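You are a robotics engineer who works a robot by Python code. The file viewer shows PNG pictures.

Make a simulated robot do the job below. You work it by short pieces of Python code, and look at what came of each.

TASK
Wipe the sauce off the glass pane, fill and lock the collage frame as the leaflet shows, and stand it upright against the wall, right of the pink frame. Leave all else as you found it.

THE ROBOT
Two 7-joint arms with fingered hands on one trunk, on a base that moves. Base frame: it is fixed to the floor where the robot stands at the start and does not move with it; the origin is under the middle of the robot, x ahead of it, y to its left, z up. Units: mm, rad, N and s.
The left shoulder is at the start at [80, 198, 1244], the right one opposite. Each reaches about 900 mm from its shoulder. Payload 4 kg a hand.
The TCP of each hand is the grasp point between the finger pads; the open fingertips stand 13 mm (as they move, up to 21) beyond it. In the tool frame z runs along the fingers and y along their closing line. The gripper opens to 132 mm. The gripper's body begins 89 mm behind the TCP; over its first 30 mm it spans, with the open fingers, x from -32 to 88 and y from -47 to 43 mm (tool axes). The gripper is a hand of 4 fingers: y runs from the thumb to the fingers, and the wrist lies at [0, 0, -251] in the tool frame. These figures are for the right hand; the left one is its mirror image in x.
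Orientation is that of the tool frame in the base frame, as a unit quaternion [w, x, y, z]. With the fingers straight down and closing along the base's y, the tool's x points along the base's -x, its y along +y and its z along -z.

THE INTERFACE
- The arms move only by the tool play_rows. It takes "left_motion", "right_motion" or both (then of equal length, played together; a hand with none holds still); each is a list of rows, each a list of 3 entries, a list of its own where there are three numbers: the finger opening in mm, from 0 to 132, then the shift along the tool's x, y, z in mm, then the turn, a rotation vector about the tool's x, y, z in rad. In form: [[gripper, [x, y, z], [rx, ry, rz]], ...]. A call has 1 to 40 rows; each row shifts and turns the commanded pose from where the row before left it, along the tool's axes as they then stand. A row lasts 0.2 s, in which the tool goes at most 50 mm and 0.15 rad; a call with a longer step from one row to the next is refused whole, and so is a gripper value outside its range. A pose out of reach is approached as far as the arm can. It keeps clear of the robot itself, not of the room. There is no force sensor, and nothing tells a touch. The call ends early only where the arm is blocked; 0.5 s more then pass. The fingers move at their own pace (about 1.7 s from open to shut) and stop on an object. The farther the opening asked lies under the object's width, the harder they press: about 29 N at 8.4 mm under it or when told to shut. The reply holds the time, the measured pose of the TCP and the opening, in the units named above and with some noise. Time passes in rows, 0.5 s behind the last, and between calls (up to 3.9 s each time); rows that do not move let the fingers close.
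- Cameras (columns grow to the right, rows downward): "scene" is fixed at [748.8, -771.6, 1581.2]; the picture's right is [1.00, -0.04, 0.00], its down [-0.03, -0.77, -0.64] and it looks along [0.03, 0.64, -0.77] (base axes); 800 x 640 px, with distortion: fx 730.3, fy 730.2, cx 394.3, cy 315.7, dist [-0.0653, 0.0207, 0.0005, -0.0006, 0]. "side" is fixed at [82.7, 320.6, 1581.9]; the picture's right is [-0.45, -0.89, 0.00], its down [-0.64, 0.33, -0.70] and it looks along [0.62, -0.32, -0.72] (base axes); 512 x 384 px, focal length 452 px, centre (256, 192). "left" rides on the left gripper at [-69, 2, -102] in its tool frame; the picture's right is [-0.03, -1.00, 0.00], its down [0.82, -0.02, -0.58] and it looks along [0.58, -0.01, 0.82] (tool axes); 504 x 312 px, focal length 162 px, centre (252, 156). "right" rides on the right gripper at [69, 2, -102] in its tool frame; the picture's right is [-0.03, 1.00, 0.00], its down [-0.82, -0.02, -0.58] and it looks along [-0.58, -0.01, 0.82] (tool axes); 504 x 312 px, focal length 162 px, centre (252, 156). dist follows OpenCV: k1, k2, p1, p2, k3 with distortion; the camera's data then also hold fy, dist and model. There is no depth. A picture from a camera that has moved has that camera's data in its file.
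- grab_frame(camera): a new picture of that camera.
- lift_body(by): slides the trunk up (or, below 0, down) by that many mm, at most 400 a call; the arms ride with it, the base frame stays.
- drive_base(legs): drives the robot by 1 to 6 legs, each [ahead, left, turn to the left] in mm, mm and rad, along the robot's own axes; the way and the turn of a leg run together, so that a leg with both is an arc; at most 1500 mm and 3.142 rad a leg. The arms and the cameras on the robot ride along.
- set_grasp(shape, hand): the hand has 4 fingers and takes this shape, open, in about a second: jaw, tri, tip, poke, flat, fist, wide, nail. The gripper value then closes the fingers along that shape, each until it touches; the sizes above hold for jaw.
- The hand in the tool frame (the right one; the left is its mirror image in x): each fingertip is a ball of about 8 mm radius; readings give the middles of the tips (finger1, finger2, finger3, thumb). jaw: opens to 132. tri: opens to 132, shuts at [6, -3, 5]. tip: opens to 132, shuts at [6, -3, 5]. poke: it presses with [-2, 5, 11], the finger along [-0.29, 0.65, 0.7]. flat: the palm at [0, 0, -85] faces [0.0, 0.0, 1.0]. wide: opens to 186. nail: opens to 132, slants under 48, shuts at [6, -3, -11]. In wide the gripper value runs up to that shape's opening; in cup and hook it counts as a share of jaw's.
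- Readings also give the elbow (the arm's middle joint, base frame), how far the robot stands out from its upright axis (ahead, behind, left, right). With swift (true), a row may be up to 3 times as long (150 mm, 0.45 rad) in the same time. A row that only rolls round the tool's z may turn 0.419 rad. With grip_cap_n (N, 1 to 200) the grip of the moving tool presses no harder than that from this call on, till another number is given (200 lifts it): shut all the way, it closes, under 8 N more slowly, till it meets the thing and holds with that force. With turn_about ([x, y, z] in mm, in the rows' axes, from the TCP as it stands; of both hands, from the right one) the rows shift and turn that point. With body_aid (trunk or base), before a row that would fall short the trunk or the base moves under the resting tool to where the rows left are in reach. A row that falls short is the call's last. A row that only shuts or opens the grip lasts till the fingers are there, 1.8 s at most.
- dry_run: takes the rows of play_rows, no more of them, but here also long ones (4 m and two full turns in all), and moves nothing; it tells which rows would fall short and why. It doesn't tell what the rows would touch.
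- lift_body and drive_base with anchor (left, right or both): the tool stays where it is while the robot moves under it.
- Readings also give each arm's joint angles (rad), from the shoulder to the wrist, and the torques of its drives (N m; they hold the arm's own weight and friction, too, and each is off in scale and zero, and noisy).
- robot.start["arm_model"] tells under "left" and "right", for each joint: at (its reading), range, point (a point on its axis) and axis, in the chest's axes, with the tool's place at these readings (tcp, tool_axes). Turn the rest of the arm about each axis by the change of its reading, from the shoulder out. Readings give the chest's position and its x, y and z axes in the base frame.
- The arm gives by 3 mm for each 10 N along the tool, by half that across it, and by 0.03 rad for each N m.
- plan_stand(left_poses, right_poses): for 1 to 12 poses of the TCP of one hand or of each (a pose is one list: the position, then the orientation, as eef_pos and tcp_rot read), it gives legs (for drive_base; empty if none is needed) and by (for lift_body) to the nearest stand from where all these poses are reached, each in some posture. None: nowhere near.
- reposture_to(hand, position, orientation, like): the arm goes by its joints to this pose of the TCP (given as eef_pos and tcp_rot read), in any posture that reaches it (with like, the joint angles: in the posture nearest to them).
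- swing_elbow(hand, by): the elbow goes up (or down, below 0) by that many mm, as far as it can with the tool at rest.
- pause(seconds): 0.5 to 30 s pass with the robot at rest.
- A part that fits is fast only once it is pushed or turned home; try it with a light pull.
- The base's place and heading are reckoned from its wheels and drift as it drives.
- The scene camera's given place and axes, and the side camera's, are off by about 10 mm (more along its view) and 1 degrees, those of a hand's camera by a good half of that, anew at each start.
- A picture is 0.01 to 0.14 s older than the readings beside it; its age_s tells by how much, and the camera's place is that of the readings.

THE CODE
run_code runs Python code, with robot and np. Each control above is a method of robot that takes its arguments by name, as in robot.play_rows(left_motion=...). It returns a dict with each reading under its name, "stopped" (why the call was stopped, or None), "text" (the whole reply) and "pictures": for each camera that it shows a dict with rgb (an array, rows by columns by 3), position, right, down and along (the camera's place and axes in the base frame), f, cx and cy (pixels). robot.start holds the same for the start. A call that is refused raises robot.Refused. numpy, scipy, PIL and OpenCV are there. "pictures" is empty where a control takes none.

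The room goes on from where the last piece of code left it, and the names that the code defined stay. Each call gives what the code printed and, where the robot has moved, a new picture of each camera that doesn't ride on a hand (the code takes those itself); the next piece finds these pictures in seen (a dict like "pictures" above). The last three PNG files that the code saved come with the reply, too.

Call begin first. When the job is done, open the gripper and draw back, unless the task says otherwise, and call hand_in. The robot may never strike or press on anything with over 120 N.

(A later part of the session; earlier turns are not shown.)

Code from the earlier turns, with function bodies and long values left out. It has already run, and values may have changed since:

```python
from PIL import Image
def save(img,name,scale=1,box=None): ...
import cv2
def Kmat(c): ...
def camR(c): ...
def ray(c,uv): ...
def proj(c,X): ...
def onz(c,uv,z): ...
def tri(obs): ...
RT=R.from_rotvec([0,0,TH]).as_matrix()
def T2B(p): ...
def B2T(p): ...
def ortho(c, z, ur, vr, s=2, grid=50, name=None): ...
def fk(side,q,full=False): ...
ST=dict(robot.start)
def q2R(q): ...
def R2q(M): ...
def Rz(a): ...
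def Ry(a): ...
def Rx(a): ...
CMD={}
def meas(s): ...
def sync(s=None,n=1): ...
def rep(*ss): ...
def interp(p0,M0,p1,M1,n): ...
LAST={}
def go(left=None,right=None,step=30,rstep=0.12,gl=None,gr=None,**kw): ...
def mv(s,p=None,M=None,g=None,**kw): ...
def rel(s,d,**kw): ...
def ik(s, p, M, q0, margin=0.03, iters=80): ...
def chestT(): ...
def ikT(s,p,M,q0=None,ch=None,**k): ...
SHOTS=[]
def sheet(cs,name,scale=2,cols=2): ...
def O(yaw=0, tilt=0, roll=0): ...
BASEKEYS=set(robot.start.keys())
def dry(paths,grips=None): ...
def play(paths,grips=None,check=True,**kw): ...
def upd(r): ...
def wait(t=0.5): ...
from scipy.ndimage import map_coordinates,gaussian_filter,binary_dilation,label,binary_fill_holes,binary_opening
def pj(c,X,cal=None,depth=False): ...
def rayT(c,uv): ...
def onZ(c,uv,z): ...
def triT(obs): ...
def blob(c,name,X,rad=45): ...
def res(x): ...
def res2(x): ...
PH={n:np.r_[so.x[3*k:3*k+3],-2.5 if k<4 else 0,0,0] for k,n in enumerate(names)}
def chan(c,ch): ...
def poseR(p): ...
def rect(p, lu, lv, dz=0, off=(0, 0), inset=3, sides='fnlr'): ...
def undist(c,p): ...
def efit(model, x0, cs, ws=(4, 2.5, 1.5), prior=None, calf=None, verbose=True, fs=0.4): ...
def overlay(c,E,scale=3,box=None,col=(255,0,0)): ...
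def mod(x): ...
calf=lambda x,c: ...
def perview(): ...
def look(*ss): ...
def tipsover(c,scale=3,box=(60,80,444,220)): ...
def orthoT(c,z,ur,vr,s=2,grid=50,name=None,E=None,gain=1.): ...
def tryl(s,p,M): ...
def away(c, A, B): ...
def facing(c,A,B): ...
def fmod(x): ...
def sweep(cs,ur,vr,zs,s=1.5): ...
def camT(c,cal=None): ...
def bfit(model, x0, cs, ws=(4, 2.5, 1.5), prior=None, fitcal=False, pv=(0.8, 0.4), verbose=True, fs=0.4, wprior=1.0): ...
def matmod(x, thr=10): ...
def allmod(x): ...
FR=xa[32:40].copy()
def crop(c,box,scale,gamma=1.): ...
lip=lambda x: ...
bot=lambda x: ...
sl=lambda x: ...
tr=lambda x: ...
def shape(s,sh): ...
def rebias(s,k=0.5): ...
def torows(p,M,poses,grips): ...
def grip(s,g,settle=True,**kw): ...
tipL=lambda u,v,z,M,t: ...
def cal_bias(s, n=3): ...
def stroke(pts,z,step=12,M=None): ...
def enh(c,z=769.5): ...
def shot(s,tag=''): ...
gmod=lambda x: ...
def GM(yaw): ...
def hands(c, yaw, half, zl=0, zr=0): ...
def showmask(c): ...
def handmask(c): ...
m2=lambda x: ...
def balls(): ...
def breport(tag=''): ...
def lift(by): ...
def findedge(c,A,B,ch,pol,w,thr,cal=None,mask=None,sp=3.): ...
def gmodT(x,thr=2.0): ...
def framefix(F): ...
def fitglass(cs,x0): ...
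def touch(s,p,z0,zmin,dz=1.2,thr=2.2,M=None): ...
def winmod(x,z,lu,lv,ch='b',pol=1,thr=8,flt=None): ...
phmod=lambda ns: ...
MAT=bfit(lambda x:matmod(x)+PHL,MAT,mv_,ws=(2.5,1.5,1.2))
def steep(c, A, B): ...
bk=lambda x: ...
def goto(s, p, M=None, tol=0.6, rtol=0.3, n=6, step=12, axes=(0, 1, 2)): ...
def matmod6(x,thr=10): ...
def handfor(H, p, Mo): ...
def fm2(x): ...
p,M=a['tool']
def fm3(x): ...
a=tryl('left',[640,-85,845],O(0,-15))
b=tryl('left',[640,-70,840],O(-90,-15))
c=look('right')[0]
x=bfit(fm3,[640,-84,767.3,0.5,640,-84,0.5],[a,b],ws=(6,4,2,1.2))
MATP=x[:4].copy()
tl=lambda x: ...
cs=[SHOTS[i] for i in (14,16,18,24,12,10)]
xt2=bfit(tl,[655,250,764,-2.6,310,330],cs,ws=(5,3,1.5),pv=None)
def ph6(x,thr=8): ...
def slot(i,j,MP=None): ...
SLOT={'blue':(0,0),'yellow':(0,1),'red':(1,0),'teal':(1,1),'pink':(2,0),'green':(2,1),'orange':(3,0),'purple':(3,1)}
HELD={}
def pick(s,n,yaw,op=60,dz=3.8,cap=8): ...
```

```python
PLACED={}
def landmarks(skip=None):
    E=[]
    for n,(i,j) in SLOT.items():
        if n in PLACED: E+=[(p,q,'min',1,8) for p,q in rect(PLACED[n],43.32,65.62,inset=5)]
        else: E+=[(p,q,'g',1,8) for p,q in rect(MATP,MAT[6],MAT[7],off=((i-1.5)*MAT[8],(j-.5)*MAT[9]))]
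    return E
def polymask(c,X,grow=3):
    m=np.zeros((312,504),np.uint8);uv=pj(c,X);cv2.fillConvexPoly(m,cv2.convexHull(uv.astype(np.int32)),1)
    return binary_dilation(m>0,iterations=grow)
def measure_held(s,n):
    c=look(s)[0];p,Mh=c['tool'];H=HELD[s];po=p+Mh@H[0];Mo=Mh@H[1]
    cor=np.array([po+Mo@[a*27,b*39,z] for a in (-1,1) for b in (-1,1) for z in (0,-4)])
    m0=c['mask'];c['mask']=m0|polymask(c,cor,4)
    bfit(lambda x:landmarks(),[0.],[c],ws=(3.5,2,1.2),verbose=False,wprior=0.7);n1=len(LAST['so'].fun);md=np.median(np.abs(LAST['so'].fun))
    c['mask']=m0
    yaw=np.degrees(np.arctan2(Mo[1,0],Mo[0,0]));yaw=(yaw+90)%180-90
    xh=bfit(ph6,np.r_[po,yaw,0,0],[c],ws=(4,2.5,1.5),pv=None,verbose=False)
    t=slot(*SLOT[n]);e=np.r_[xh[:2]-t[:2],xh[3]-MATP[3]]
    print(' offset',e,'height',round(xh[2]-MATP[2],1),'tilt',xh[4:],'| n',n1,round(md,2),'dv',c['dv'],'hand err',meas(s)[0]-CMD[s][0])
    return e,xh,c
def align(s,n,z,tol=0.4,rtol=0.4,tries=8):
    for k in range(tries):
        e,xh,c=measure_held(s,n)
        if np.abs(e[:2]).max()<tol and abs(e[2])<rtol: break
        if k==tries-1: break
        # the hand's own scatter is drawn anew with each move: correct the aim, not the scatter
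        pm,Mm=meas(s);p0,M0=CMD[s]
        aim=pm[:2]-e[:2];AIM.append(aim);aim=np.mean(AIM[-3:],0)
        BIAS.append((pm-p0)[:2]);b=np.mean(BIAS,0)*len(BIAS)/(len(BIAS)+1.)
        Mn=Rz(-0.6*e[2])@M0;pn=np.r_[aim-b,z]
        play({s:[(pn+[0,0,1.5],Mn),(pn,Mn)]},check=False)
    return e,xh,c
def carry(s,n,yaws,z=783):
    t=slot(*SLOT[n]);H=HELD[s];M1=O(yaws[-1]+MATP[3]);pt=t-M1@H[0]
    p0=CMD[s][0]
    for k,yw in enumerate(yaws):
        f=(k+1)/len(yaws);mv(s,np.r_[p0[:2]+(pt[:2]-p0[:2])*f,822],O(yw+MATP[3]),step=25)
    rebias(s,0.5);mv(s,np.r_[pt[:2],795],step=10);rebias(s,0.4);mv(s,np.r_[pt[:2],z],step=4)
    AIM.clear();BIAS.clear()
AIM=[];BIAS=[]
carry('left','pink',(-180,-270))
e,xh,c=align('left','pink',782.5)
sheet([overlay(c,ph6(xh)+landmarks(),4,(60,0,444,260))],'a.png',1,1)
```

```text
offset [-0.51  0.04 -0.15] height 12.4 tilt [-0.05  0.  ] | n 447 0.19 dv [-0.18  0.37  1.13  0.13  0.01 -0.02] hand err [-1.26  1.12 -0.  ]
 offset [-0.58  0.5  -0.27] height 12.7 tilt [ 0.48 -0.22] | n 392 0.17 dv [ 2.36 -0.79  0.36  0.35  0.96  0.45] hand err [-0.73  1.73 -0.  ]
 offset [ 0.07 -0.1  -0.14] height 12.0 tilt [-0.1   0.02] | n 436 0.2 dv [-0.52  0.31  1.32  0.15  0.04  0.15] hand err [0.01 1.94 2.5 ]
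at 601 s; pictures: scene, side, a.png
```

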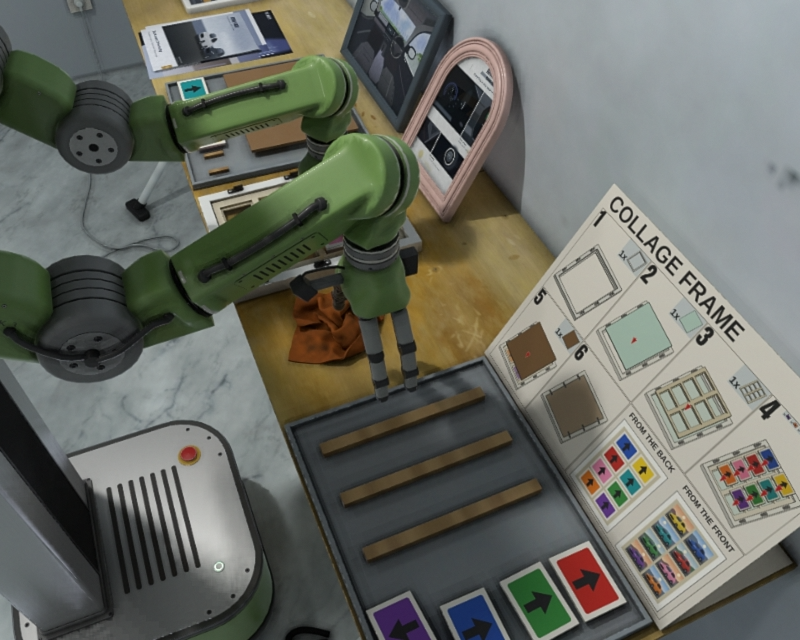

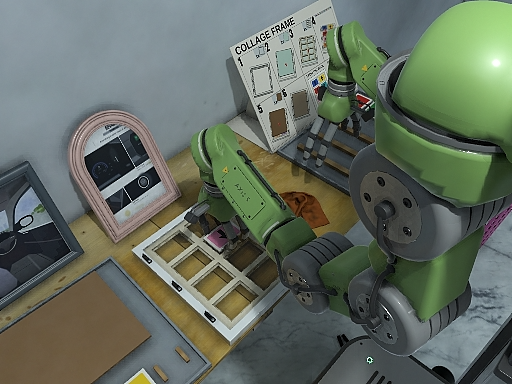

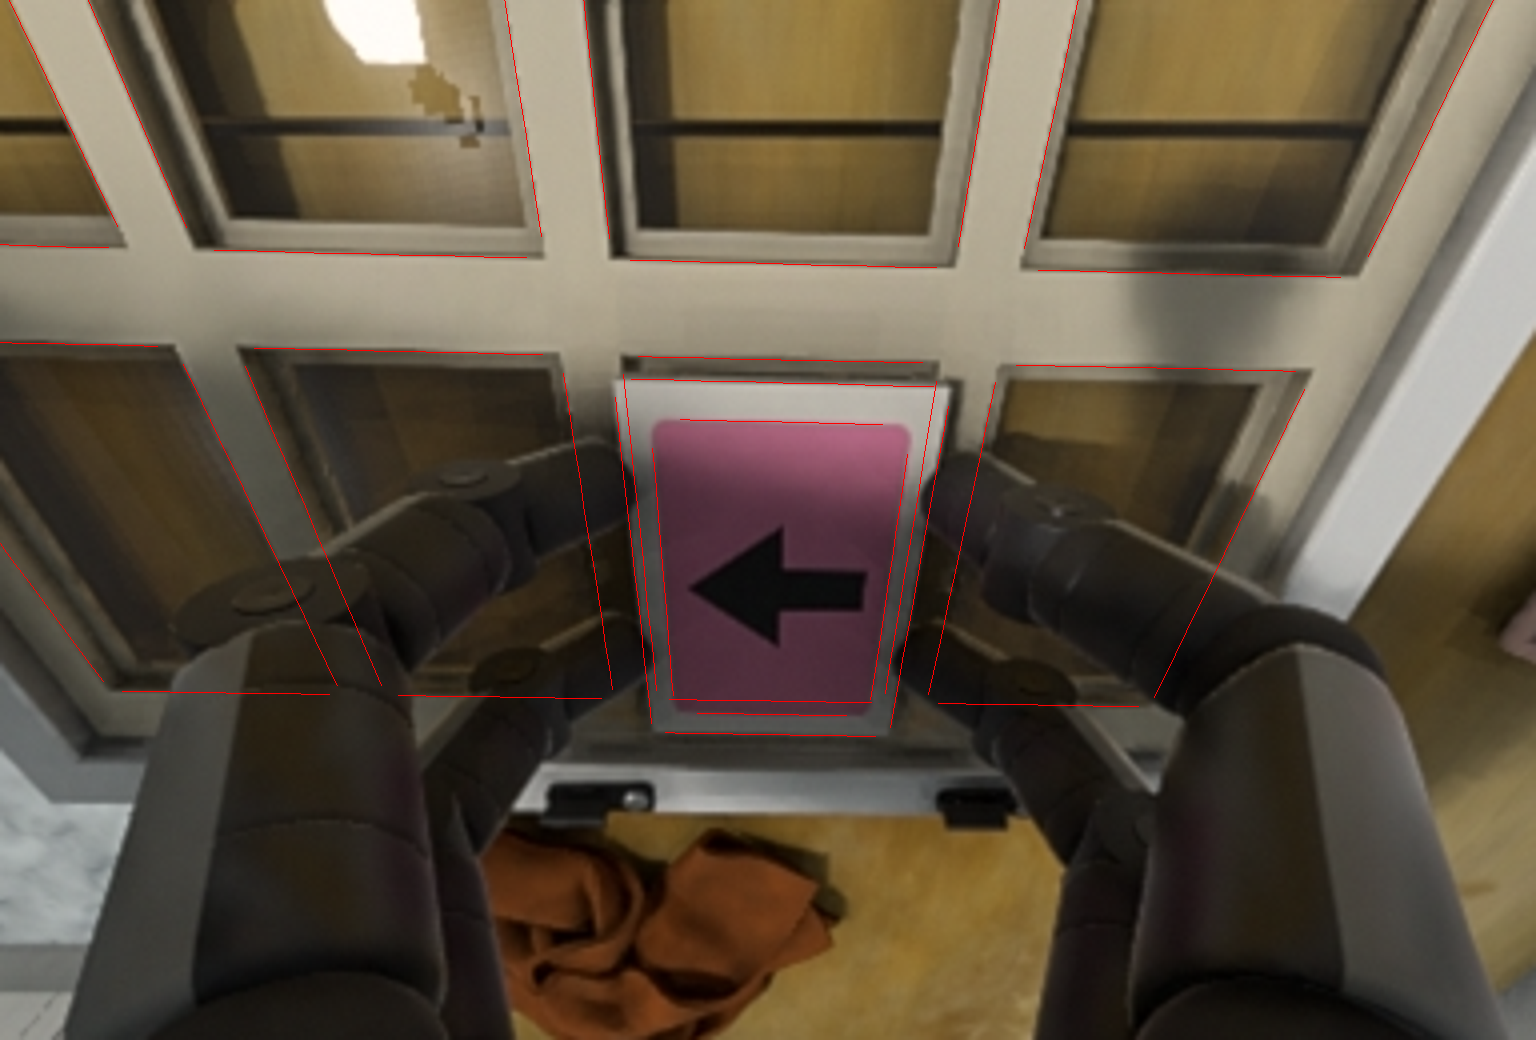

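```python
def check(s,n,c=None,show=True):
    c=c or look(s)[0];t=slot(*SLOT[n]);cor=np.array([t+Rz(MATP[3])@[a*31,b*43,z] for a in (-1,1) for b in (-1,1) for z in (0,4)])
    m0=c['mask'];c['mask']=m0|polymask(c,cor,2);PLACED.pop(n,None)
    bfit(lambda x:landmarks(),[0.],[c],ws=(3.5,2,1.2),verbose=False,wprior=0.7);c['mask']=m0
    col=lambda x:[(p,q,'min',1,8) for p,q in rect(np.array(x[:6]),43.32,65.62,inset=5)]
    xh=bfit(col,np.r_[t[:2],t[2]+0.5,MATP[3],0,0],[c],ws=(5,3,1.5),pv=None,verbose=False)
    print(n,'lies at',xh[:2]-t[:2],'height',round(xh[2]-MATP[2],1),'yaw',round(xh[3]-MATP[3],2),'tilt',xh[4:],'sd',LAST['sd'],'n',len(LAST['so'].fun))
    return xh,c
def release(s,n,op=60):
    grip(s,op);rel(s,[0,0,22],step=6);grip(s,100)
    xh,c=check(s,n)
    sheet([crop(c,(130,40,374,220),5,0.9)],'a.png',1,1);return xh
xh=release('left','pink')
```

```text
pink lies at [-0.   -0.51] height -0.1 yaw -0.21 tilt [-1.08 -0.03] sd [0.22 0.38 0.97 0.52 2.87 1.1 ] n 71
at 606 s; pictures: scene, side, a.png
```

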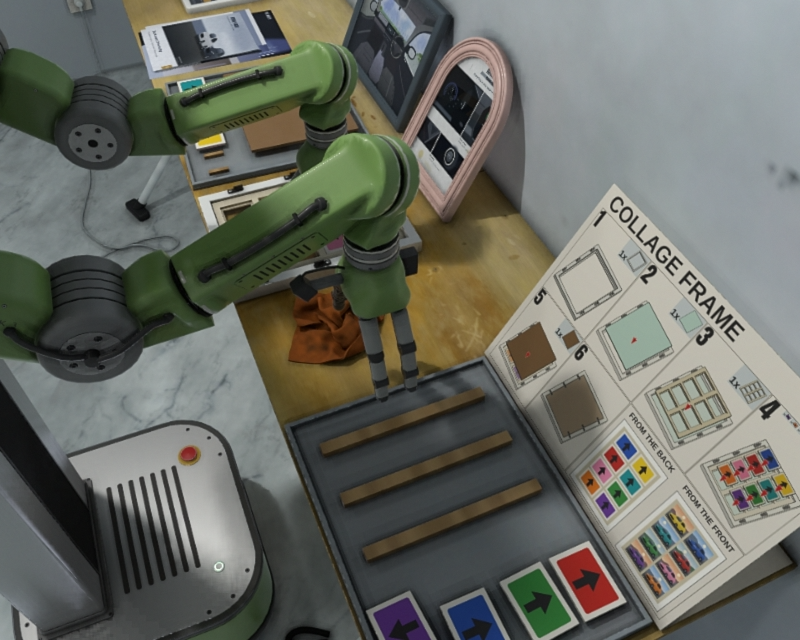

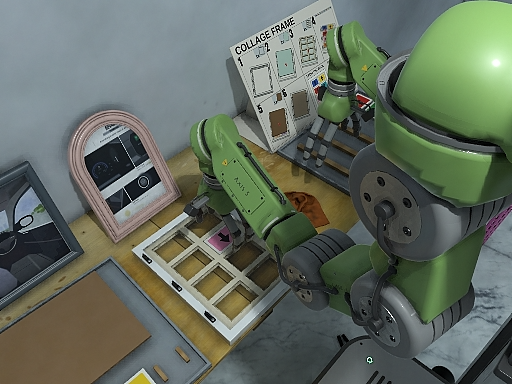

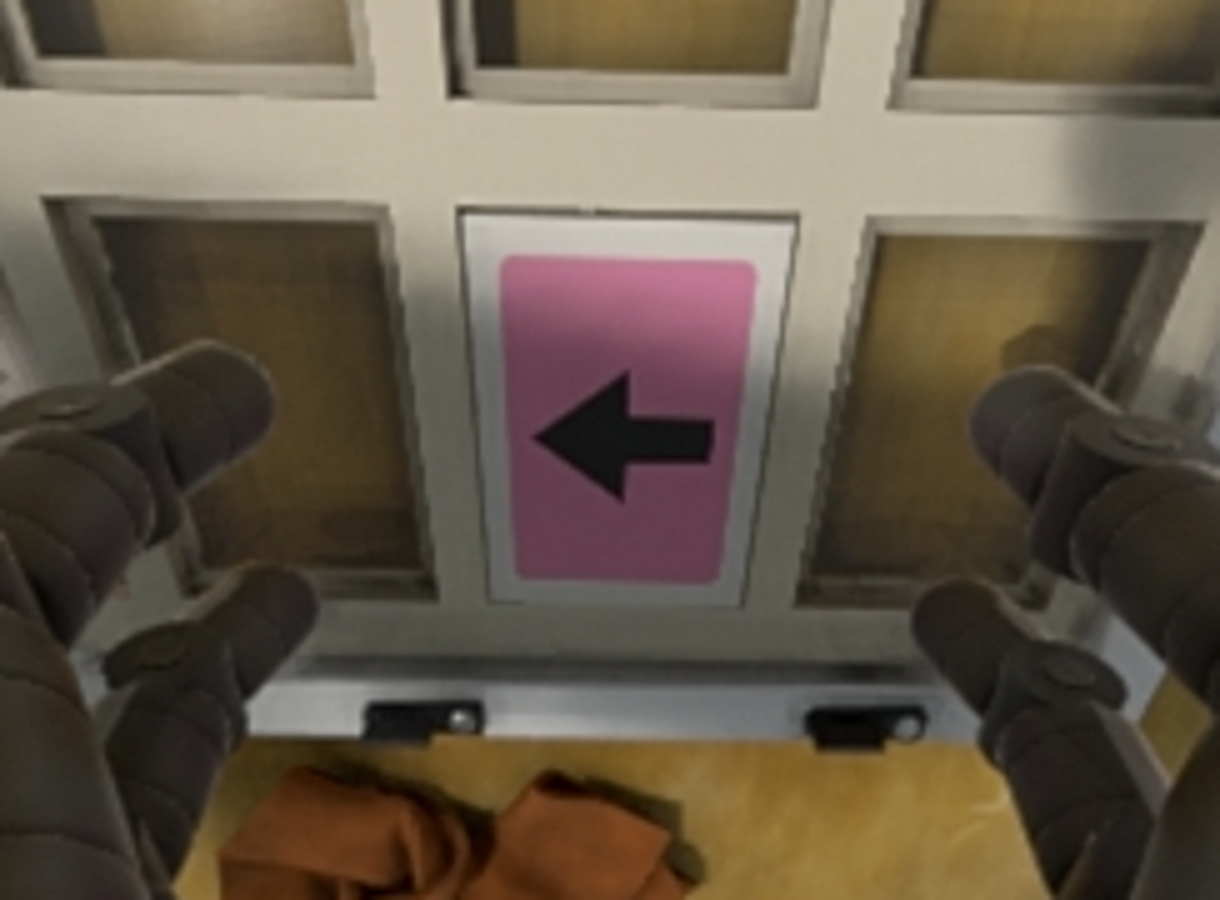

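```python
def commit(s,n,c):
    t=slot(*SLOT[n]);col=lambda x:[(p,q,'min',1,8) for p,q in rect(np.r_[x[:2],MATP[2]-0.1,x[2]],43.32,65.62,inset=5)]
    xx=bfit(col,[t[0],t[1],MATP[3]],[c],ws=(3,1.5),pv=None,verbose=False);PLACED[n]=np.r_[xx[:2],MATP[2]-0.1,xx[2]];print('placed',n,xx[:2]-t[:2],round(xx[2]-MATP[3],2))
commit('left','pink',SHOTS[-1])
def landmarks(skip=None):
    E=fmod(FR)
    for n,(i,j) in SLOT.items():
        if n in PLACED: E+=[(p,q,'min',1,8) for p,q in rect(PLACED[n],43.32,65.62,inset=5)]
        else: E+=[(p,q,'g',1,8) for p,q in rect(MATP,MAT[6],MAT[7],off=((i-1.5)*MAT[8],(j-.5)*MAT[9]))]
    return E
mv('left',[620,50,825],O(-180),g=60)
pick('left','teal',-90,dz=4.8)
carry('left','teal',(-180,-270),z=782)
e,xh,c=align('left','teal',781.5)
sheet([overlay(c,ph6(xh)+landmarks(),3,(60,0,444,260))],'b.png',1,1)
```

```text
placed pink [ 0.05 -0.51] -0.28
seen [552.35 377.28  -2.65] was [551.59 377.87 769.53  -2.57] goto (array([-0.86,  0.22,  0.6 ]), array([ 0.  ,  0.  , -0.13]), 1)
left p [551.97 378.27 773.7 ] err [-0.39  0.99 -0.63] rerr [-0.06  0.1   0.18] open 59.7 q [ 0.98  0.24  0.79  0.52  0.6  -1.88 -0.43]
grip 49.9
left p [552.47 378.19 773.5 ] err [ 0.12  0.91 -0.83] rerr [-0.1  -0.06  0.02] open 49.9 q [ 0.98  0.24  0.79  0.52  0.6  -1.88 -0.43]
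in hand [ 0.43 -0.07  3.  ] [ 0.14  0.46 -0.1 ] open 49.9
{141: (136, 0.07)}
 offset [ 0.21  2.04 -0.02] height 11.4 tilt [ 2.31 -0.55] | n 741 0.23 dv [ 0.39  0.25  0.63  0.05  0.34 -0.1 ] hand err [-0.09  0.52  1.4 ]
 offset [-0.15  0.08  0.08] height 10.7 tilt [-0.04 -0.  ] | n 760 0.22 dv [0.46 0.2  0.99 0.04 0.4  0.07] hand err [ 0.19  0.05 -0.1 ]
at 632 s; pictures: scene, side, a.png, b.png
```

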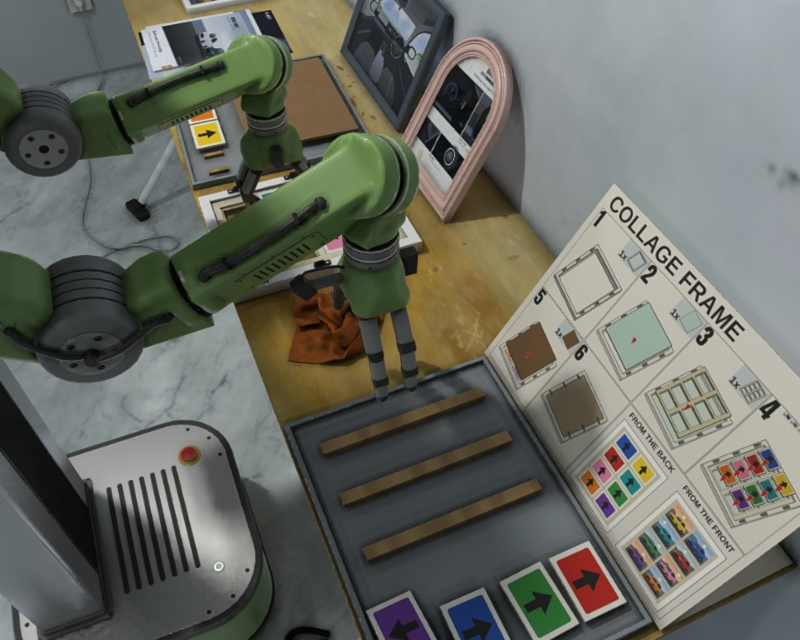

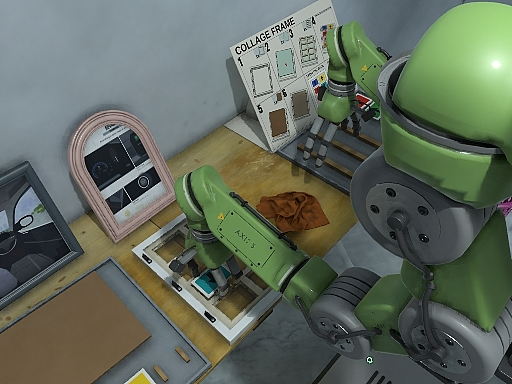

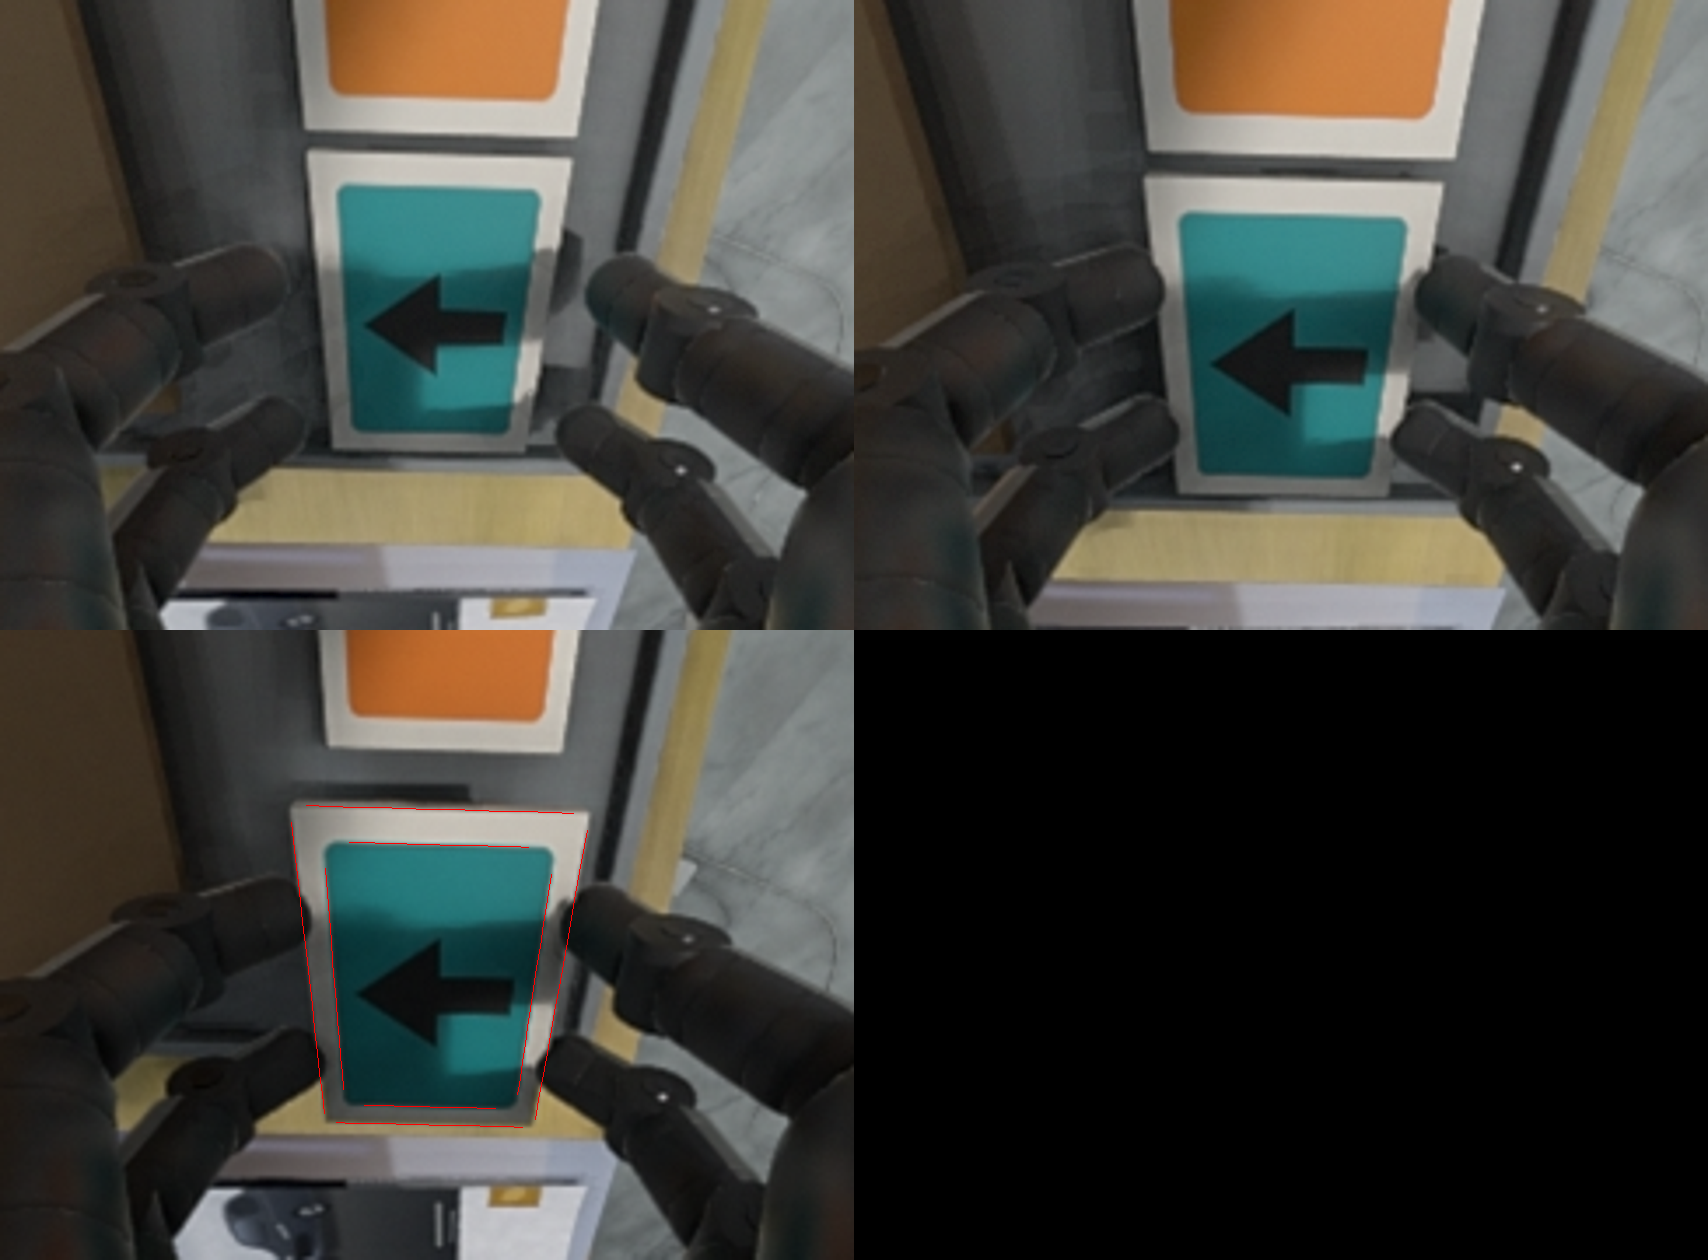

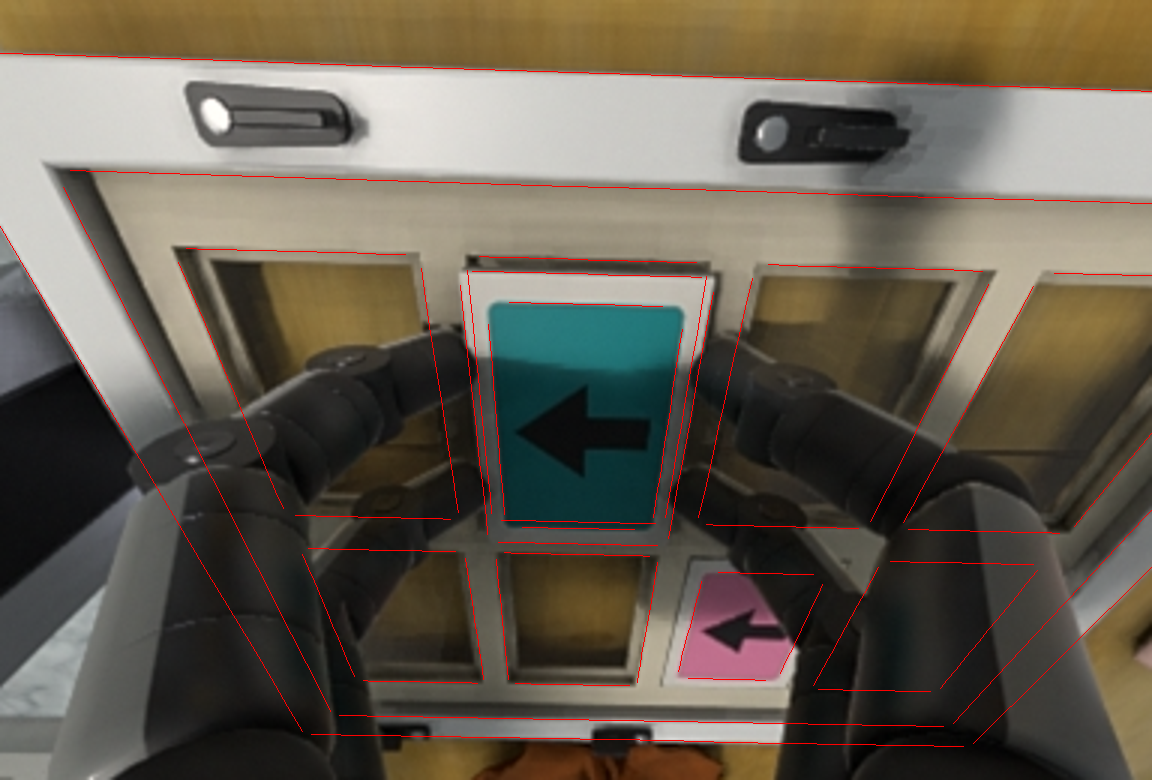

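```python
xh=release('left','teal');commit('left','teal',SHOTS[-1]);Image.open('a.png').resize((730,540)).save('c.png')
mv('left',[600,80,825],O(-180),g=60)
pick('left','yellow',-90,dz=4.8)
carry('left','yellow',(-180,-270),z=788)
e,xh,c=align('left','yellow',787)
sheet([overlay(c,ph6(xh)+landmarks(),3,(60,0,444,260))],'b.png',1,1)
import os;os.remove('a.png')
```

```text
teal lies at [-0.07 -0.52] height 2.3 yaw -0.03 tilt [ 1.83 -3.64] sd [0.2  0.29 0.71 0.46 2.93 1.03] n 107
placed teal [-0.15 -0.66] 0.22
seen [544.55 214.4   -2.61] was [544.15 213.59 769.76  -2.61] goto (array([ 0.36, -0.39, -0.4 ]), array([ 0.  ,  0.  , -0.18]), 2)
left p [543.75 214.33 773.8 ] err [-0.8  -0.07 -0.76] rerr [ 0.    0.   -0.18] open 60.3 q [ 0.75 -0.48  1.3   0.78  0.64 -1.96 -0.16]
grip 49.8
left p [543.75 214.33 774.  ] err [-0.8  -0.07 -0.56] rerr [ 0.    0.   -0.18] open 49.8 q [ 0.75 -0.48  1.31  0.78  0.64 -1.96 -0.16]
in hand [1.88 0.51 2.97] [0.01 0.26 0.23] open 49.8
{147: (161, 0.07)}
STOPPED: stopped in row 11 (left hand): the arm was blocked (arm near the robot's body); the commanded pose is now the measured one
NOTE: ["stopped in row 11 (left hand): the arm was blocked (arm near the robot's body); the commanded pose is now the measured one"]
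Traceback (most recent call last):
  File "code72", line 39, in carry
    f=(k+1)/len(yaws);mv(s,np.r_[p0[:2]+(pt[:2]-p0[:2])*f,822],O(yw+MATP[3]),step=25)
                      ~~^^^^^^^^^^^^^^^^^^^^^^^^^^^^^^^^^^^^^^^^^^^^^^^^^^^^^^^^^^^^^
  File "code6", line 66, in mv
    return go(**{s:(p,M),'g'+s[0]:g},**kw)
  File "code6", line 64, in go
    return play(paths,grips,**kw)
  File "code13", line 19, in play
    raise RuntimeError('move ended early')
RuntimeError: move ended early
at 656 s; pictures: scene, side, c.png, a.png
```

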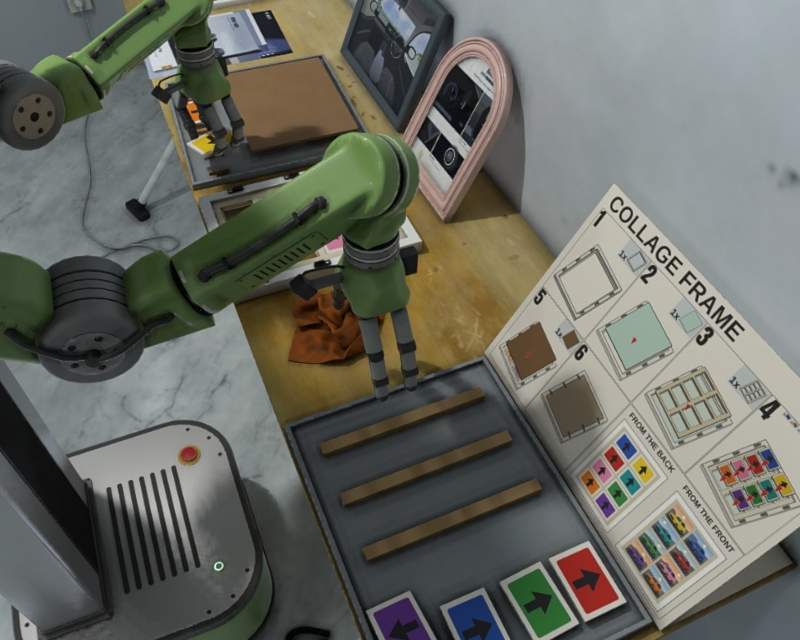

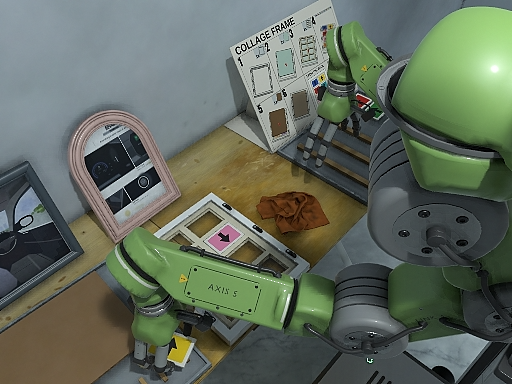

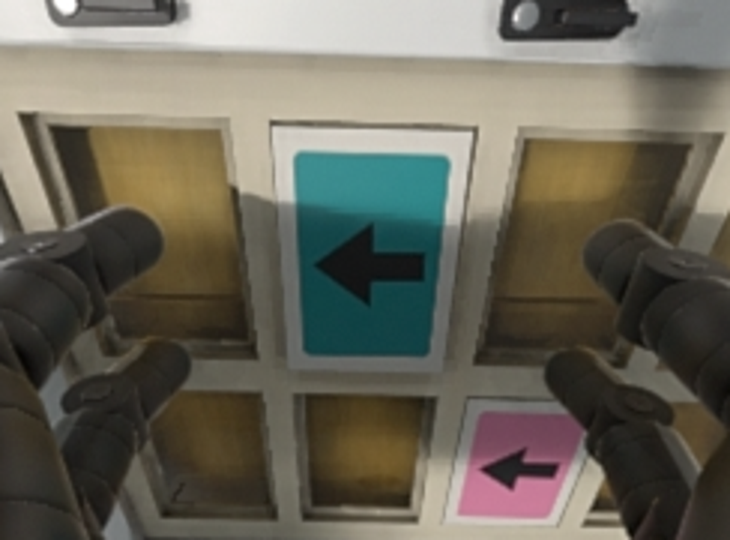

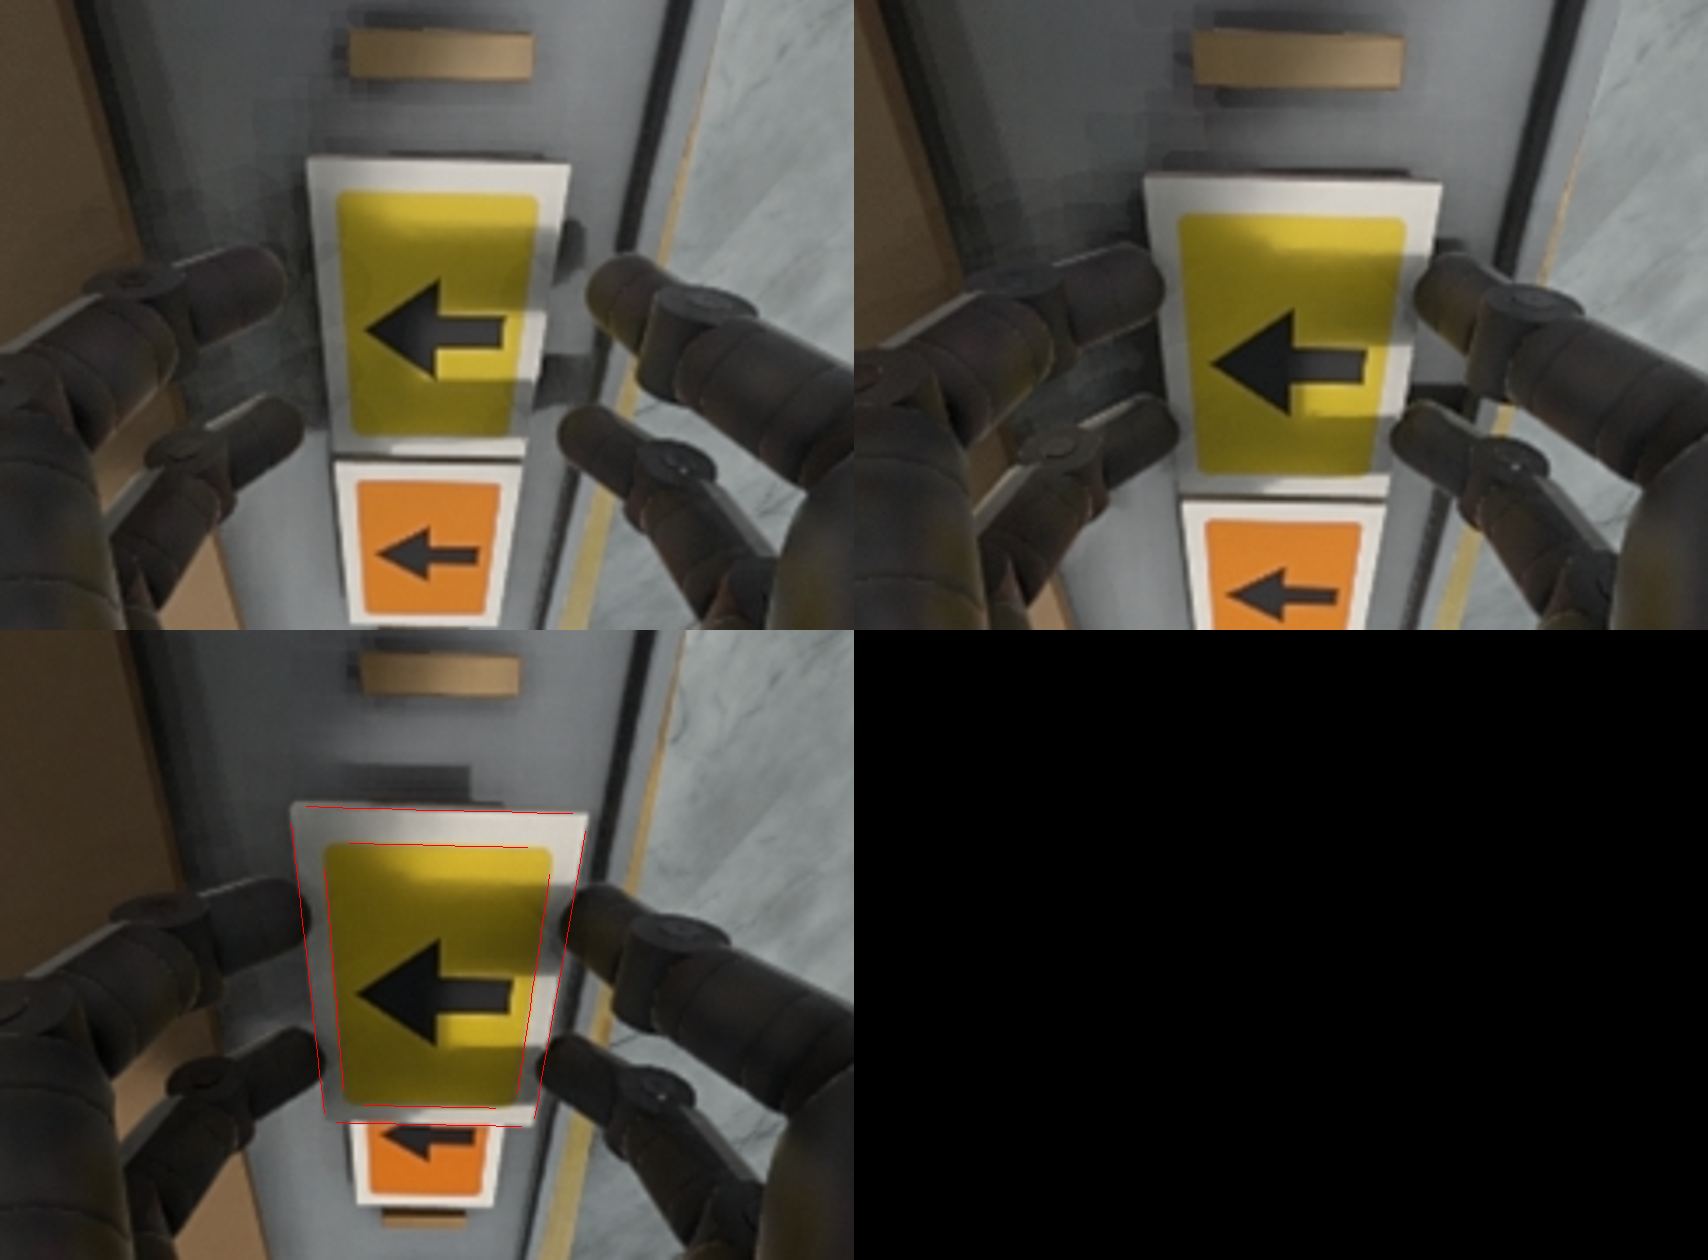

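```python
PLACED.pop('teal');print(LAST['r']['text']);rep('left')
def elbow_info(s):
    pos,Ro,pts,axs=fk(s,ST[s+'_joint angles'],True);print(pts)
elbow_info('left')
```

```text
time_s: 655.5
left_eef_pos: [468.8, 304.4, 821.1]
left_tcp_rot: [-0.001, 0.926, 0.378, -0.002]
left_opening: 49.8
left_shape: jaw
left_fingertips: [[-18.4, 33.3, 5.8], [17.5, 32.6, 4.9], [17.5, -32.9, 4.8], [-17.3, -33.1, 4.6]]
left_joint angles: [0.546, -0.75, 1.4, 1.114, 0.777, -2.201, -0.916]
left_joint torques: [0.14, 6.08, 15.33, 5.09, 0.14, -0.15, 0.0]
left_elbow: [278.9, 63.2, 1047.8]
right_eef_pos: [737.5, -207.7, 880.3]
right_tcp_rot: [-0.002, -0.172, 0.985, 0.002]
right_opening: 131.5
right_shape: jaw
right_fingertips: [[18.1, 74.5, 5.0], [-18.4, 74.5, 5.2], [-17.5, -74.2, 4.8], [18.8, -73.7, 5.2]]
right_joint angles: [0.033, -0.508, 1.258, 1.251, 2.021, 2.672, 0.421]
right_joint torques: [-0.75, 6.63, 12.58, 7.43, 0.12, 0.28, 0.12]
right_elbow: [459.3, -302.7, 1040.6]
left joints allow a turn about the tool's z of: [2.618, 0.0]
trunk travel left (down, up): [-693.0, 147.0]
robot x, y, heading: [260.8, -163.7, 0.357]
stands out: [491.0, 275.0, 438.0, 291.0]
chest position: [261.5, -160.9, 1284.4]
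chest axes: [[0.9383, 0.3457, -0.0013], [-0.3457, 0.9383, -0.0004], [0.0011, 0.0008, 1.0]]
stopped in row 11 (left hand): the arm was blocked (arm near the robot's body); the commanded pose is now the measured one
left p [545.07 123.8  821.1 ] err [0. 0. 0.] rerr [0. 0. 0.] open 49.8 q [ 0.55 -0.75  1.4   1.11  0.78 -2.2  -0.92]
[[  78.3   196.9   100.4 ]
 [  78.51  196.91    0.3 ]
 [ -19.18  137.51 -122.68]
 [  92.23  205.28 -234.41]
 [ 180.07  258.65 -250.88]
 [ 354.05  364.34 -210.84]
 [ 354.1   364.42 -280.84]]
at 656 s; pictures: none, as the robot has not moved
```

```python
for c_ in SHOTS: camT(c_)
OFF=np.zeros(3)
def B2T(p): return (np.array(p,float)-OFF)@RT
def T2B(p): return np.array(p,float)@RT.T+OFF
def drive(legs,**kw):
    r=upd(robot.drive_base(legs=legs,**kw));wait(0.6);sync();print('base',B2T([*ST['robot x, y, heading'][:2],0]),'heading',round(np.degrees(ST['robot x, y, heading'][2]-np.arctan2(RT[1,0],RT[0,0])),2))
    odd=[l for l in r['text'].split('\n') if l.split(':')[0] not in BASEKEYS and 'joints allow' not in l]
    if odd: print('NOTE',odd)
def relocate(cs,E,ws=(8,5,3,1.5),c0=np.array([640,-88,0.])):
    # known edges E appear moved by (du,dv,dyaw about c0): take that out of the table frame
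    global RT,OFF
    def m(x):
        M=Rz(x[2]);t=c0+[x[0],x[1],0]
        return [(t+M@(e[0]-c0),t+M@(e[1]-c0))+tuple(e[2:]) for e in E]
    x=bfit(m,[0,0,0.],cs,ws=ws,pv=None,verbose=False);r=LAST['so'].fun;print('drift',x,'n',len(r),'med',np.median(np.abs(r)).round(2))
    M=Rz(x[2]);t=c0+[x[0],x[1],0]
    cm={s:(T2B(CMD[s][0]),RT@CMD[s][1]) for s in CMD}
    OFF=OFF+RT@(t-M@c0);RT=RT@M
    for s in CMD: CMD[s]=(B2T(cm[s][0]),RT.T@cm[s][1])
    for c in cs:
        c.pop('_R');c.pop('_C');camT(c)
        if 'tool' in c: c['tool']=(c0+M.T@(c['tool'][0]-t),M.T@c['tool'][1])
    return x
drive([[-110,0,0]])
mv('left',[520,60,825],O(-180));mv('left',[560,-41,822],O(-270+MATP[3]));rebias('left')
c=look('left')[0];p,Mh=c['tool'];H=HELD['left'];cor=np.array([p+Mh@(H[0]+H[1]@[a*27,b*39,z]) for a in (-1,1) for b in (-1,1) for z in (0,-4)]);c['mask']|=polymask(c,cor,4)
relocate([c],landmarks());rep('left')
sheet([overlay(c,landmarks(),3,(0,0,504,260))],'b.png',1,1)
```

```text
STOPPED: stopped in leg 1: the robot was blocked (the scanner: something stands in the base's way); the commanded pose is now the measured one
base [ 181.31 -242.52    0.  ] heading 0.14
NOTE ["stopped in leg 1: the robot was blocked (the scanner: something stands in the base's way); the commanded pose is now the measured one"]
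STOPPED: stopped in row 1 (left hand): the arm was blocked (arm near the robot's body); the commanded pose is now the measured one
NOTE: ["stopped in row 1 (left hand): the arm was blocked (arm near the robot's body); the commanded pose is now the measured one"]
Traceback (most recent call last):
  File "code77", line 26, in <module>
    mv('left',[520,60,825],O(-180));mv('left',[560,-41,822],O(-270+MATP[3]));rebias('left')
    ~~^^^^^^^^^^^^^^^^^^^^^^^^^^^^^
  File "code6", line 66, in mv
    return go(**{s:(p,M),'g'+s[0]:g},**kw)
  File "code6", line 64, in go
    return play(paths,grips,**kw)
  File "code13", line 19, in play
    raise RuntimeError('move ended early')
RuntimeError: move ended early
at 660 s; pictures: scene, side
```

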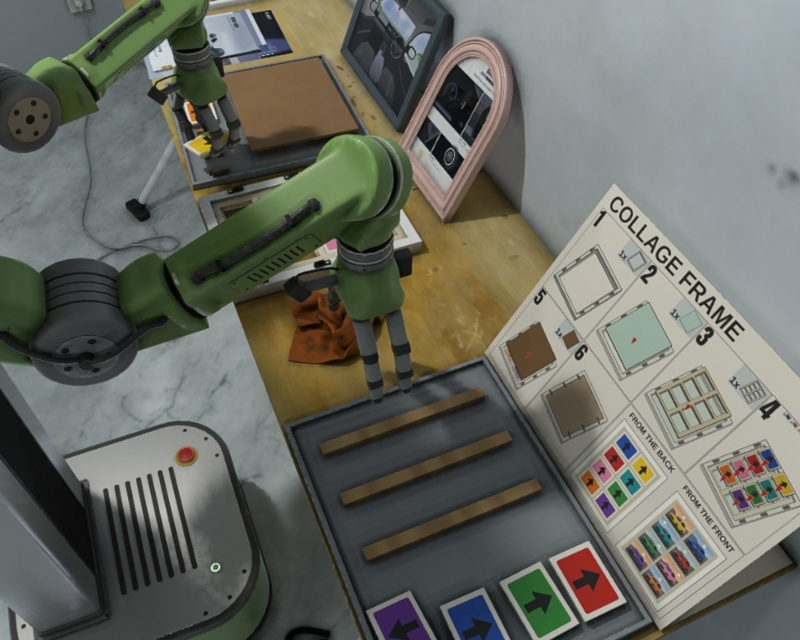

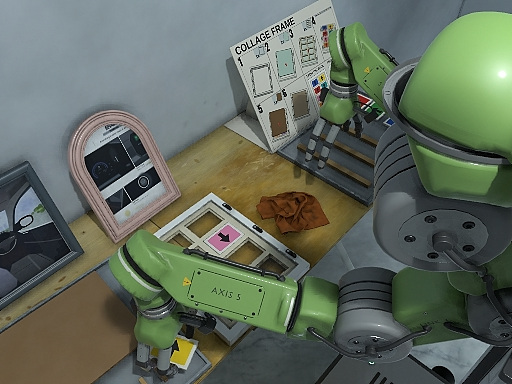

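```python
mv('left',[620,180,830]);rep('left')
mv('right',[480,-680,900],O(60));mv('right',[330,-800,900],O(120))
a=look('right')[0]
mv('right',[220,-850,900],O(120,0))
b=look('right')[0]
sheet([crop(a,(0,0,504,312),1.8,0.7),crop(b,(0,0,504,312),1.8,0.7)],'a.png',1,2)
orthoT(b,0,(-700,600),(-1100,200),0.8,100,name='b.png',gain=1.5);rep('right')
```

```text
left p [620.69 179.31 829.3 ] err [ 0.69 -0.69 -0.7 ] rerr [-0.23 -0.01  0.  ] open 49.8 q [ 0.56 -0.27  1.27  0.75  0.76 -2.18 -0.94]
STOPPED: stopped in row 4 (right hand): the arm was blocked (arm near the robot's body); the commanded pose is now the measured one
NOTE: ["stopped in row 4 (right hand): the arm was blocked (arm near the robot's body); the commanded pose is now the measured one"]
Traceback (most recent call last):
  File "code78", line 3, in <module>
    mv('right',[480,-680,900],O(60));mv('right',[330,-800,900],O(120))
    ~~^^^^^^^^^^^^^^^^^^^^^^^^^^^^^^
  File "code6", line 66, in mv
    return go(**{s:(p,M),'g'+s[0]:g},**kw)
  File "code6", line 64, in go
    return play(paths,grips,**kw)
  File "code13", line 19, in play
    raise RuntimeError('move ended early')
RuntimeError: move ended early
at 662 s; pictures: scene, side
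```

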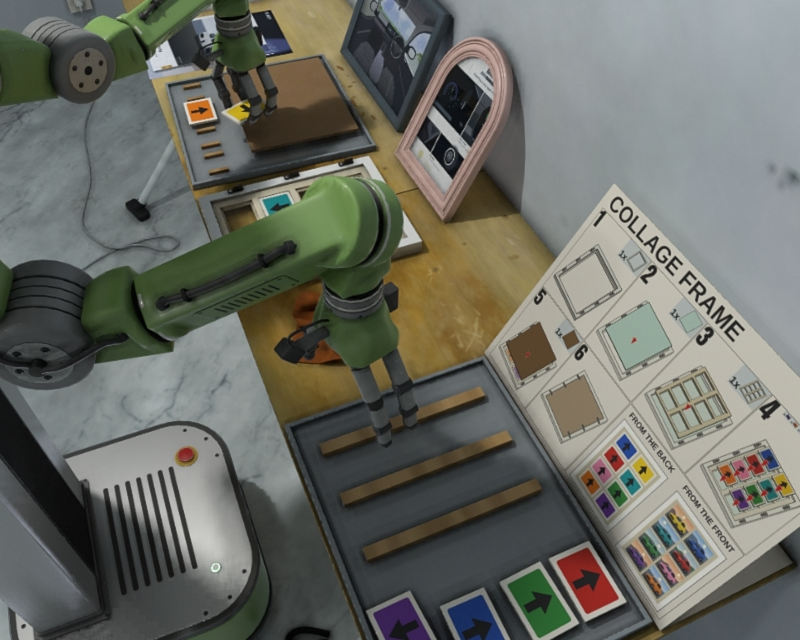

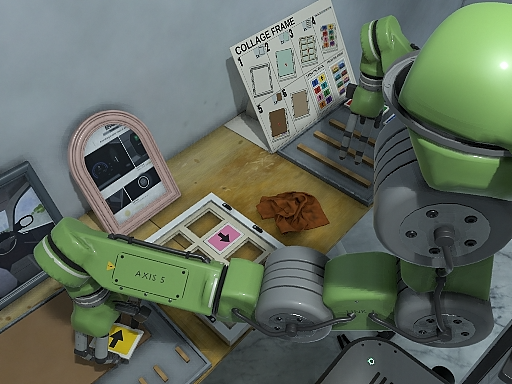

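```python
rep('right');print(chestT()[0])
mv('right',[640,-560,880],O(20));mv('right',[580,-780,880],O(80));mv('right',[400,-900,880],O(135))
a=look('right')[0]
mv('right',[200,-940,880],O(100))
b=look('right')[0]
sheet([crop(a,(0,0,504,312),1.8,0.7),crop(b,(0,0,504,312),1.8,0.7)],'a.png',1,2)
sheet([orthoT(k,0,(-700,600),(-1000,300),0.65,100,gain=1.5) for k in (a,b)],'b.png',1);rep('right')
```

```text
right p [ 578.65 -507.2   885.3 ] err [0. 0. 0.] rerr [-0.  0. -0.] open 131.5 q [ 0.22 -0.68  1.36  1.29  2.09  2.61  0.02]
[ 183.42 -240.85 1289.9 ]
right p [ 199.12 -940.72  880.3 ] err [-0.88 -0.72  0.3 ] rerr [ 0.03  0.32 -0.04] open 131.5 q [ 1.7   0.15  1.22  0.33  2.43  2.09 -2.58]
at 671 s; pictures: scene, side, a.png, b.png
```

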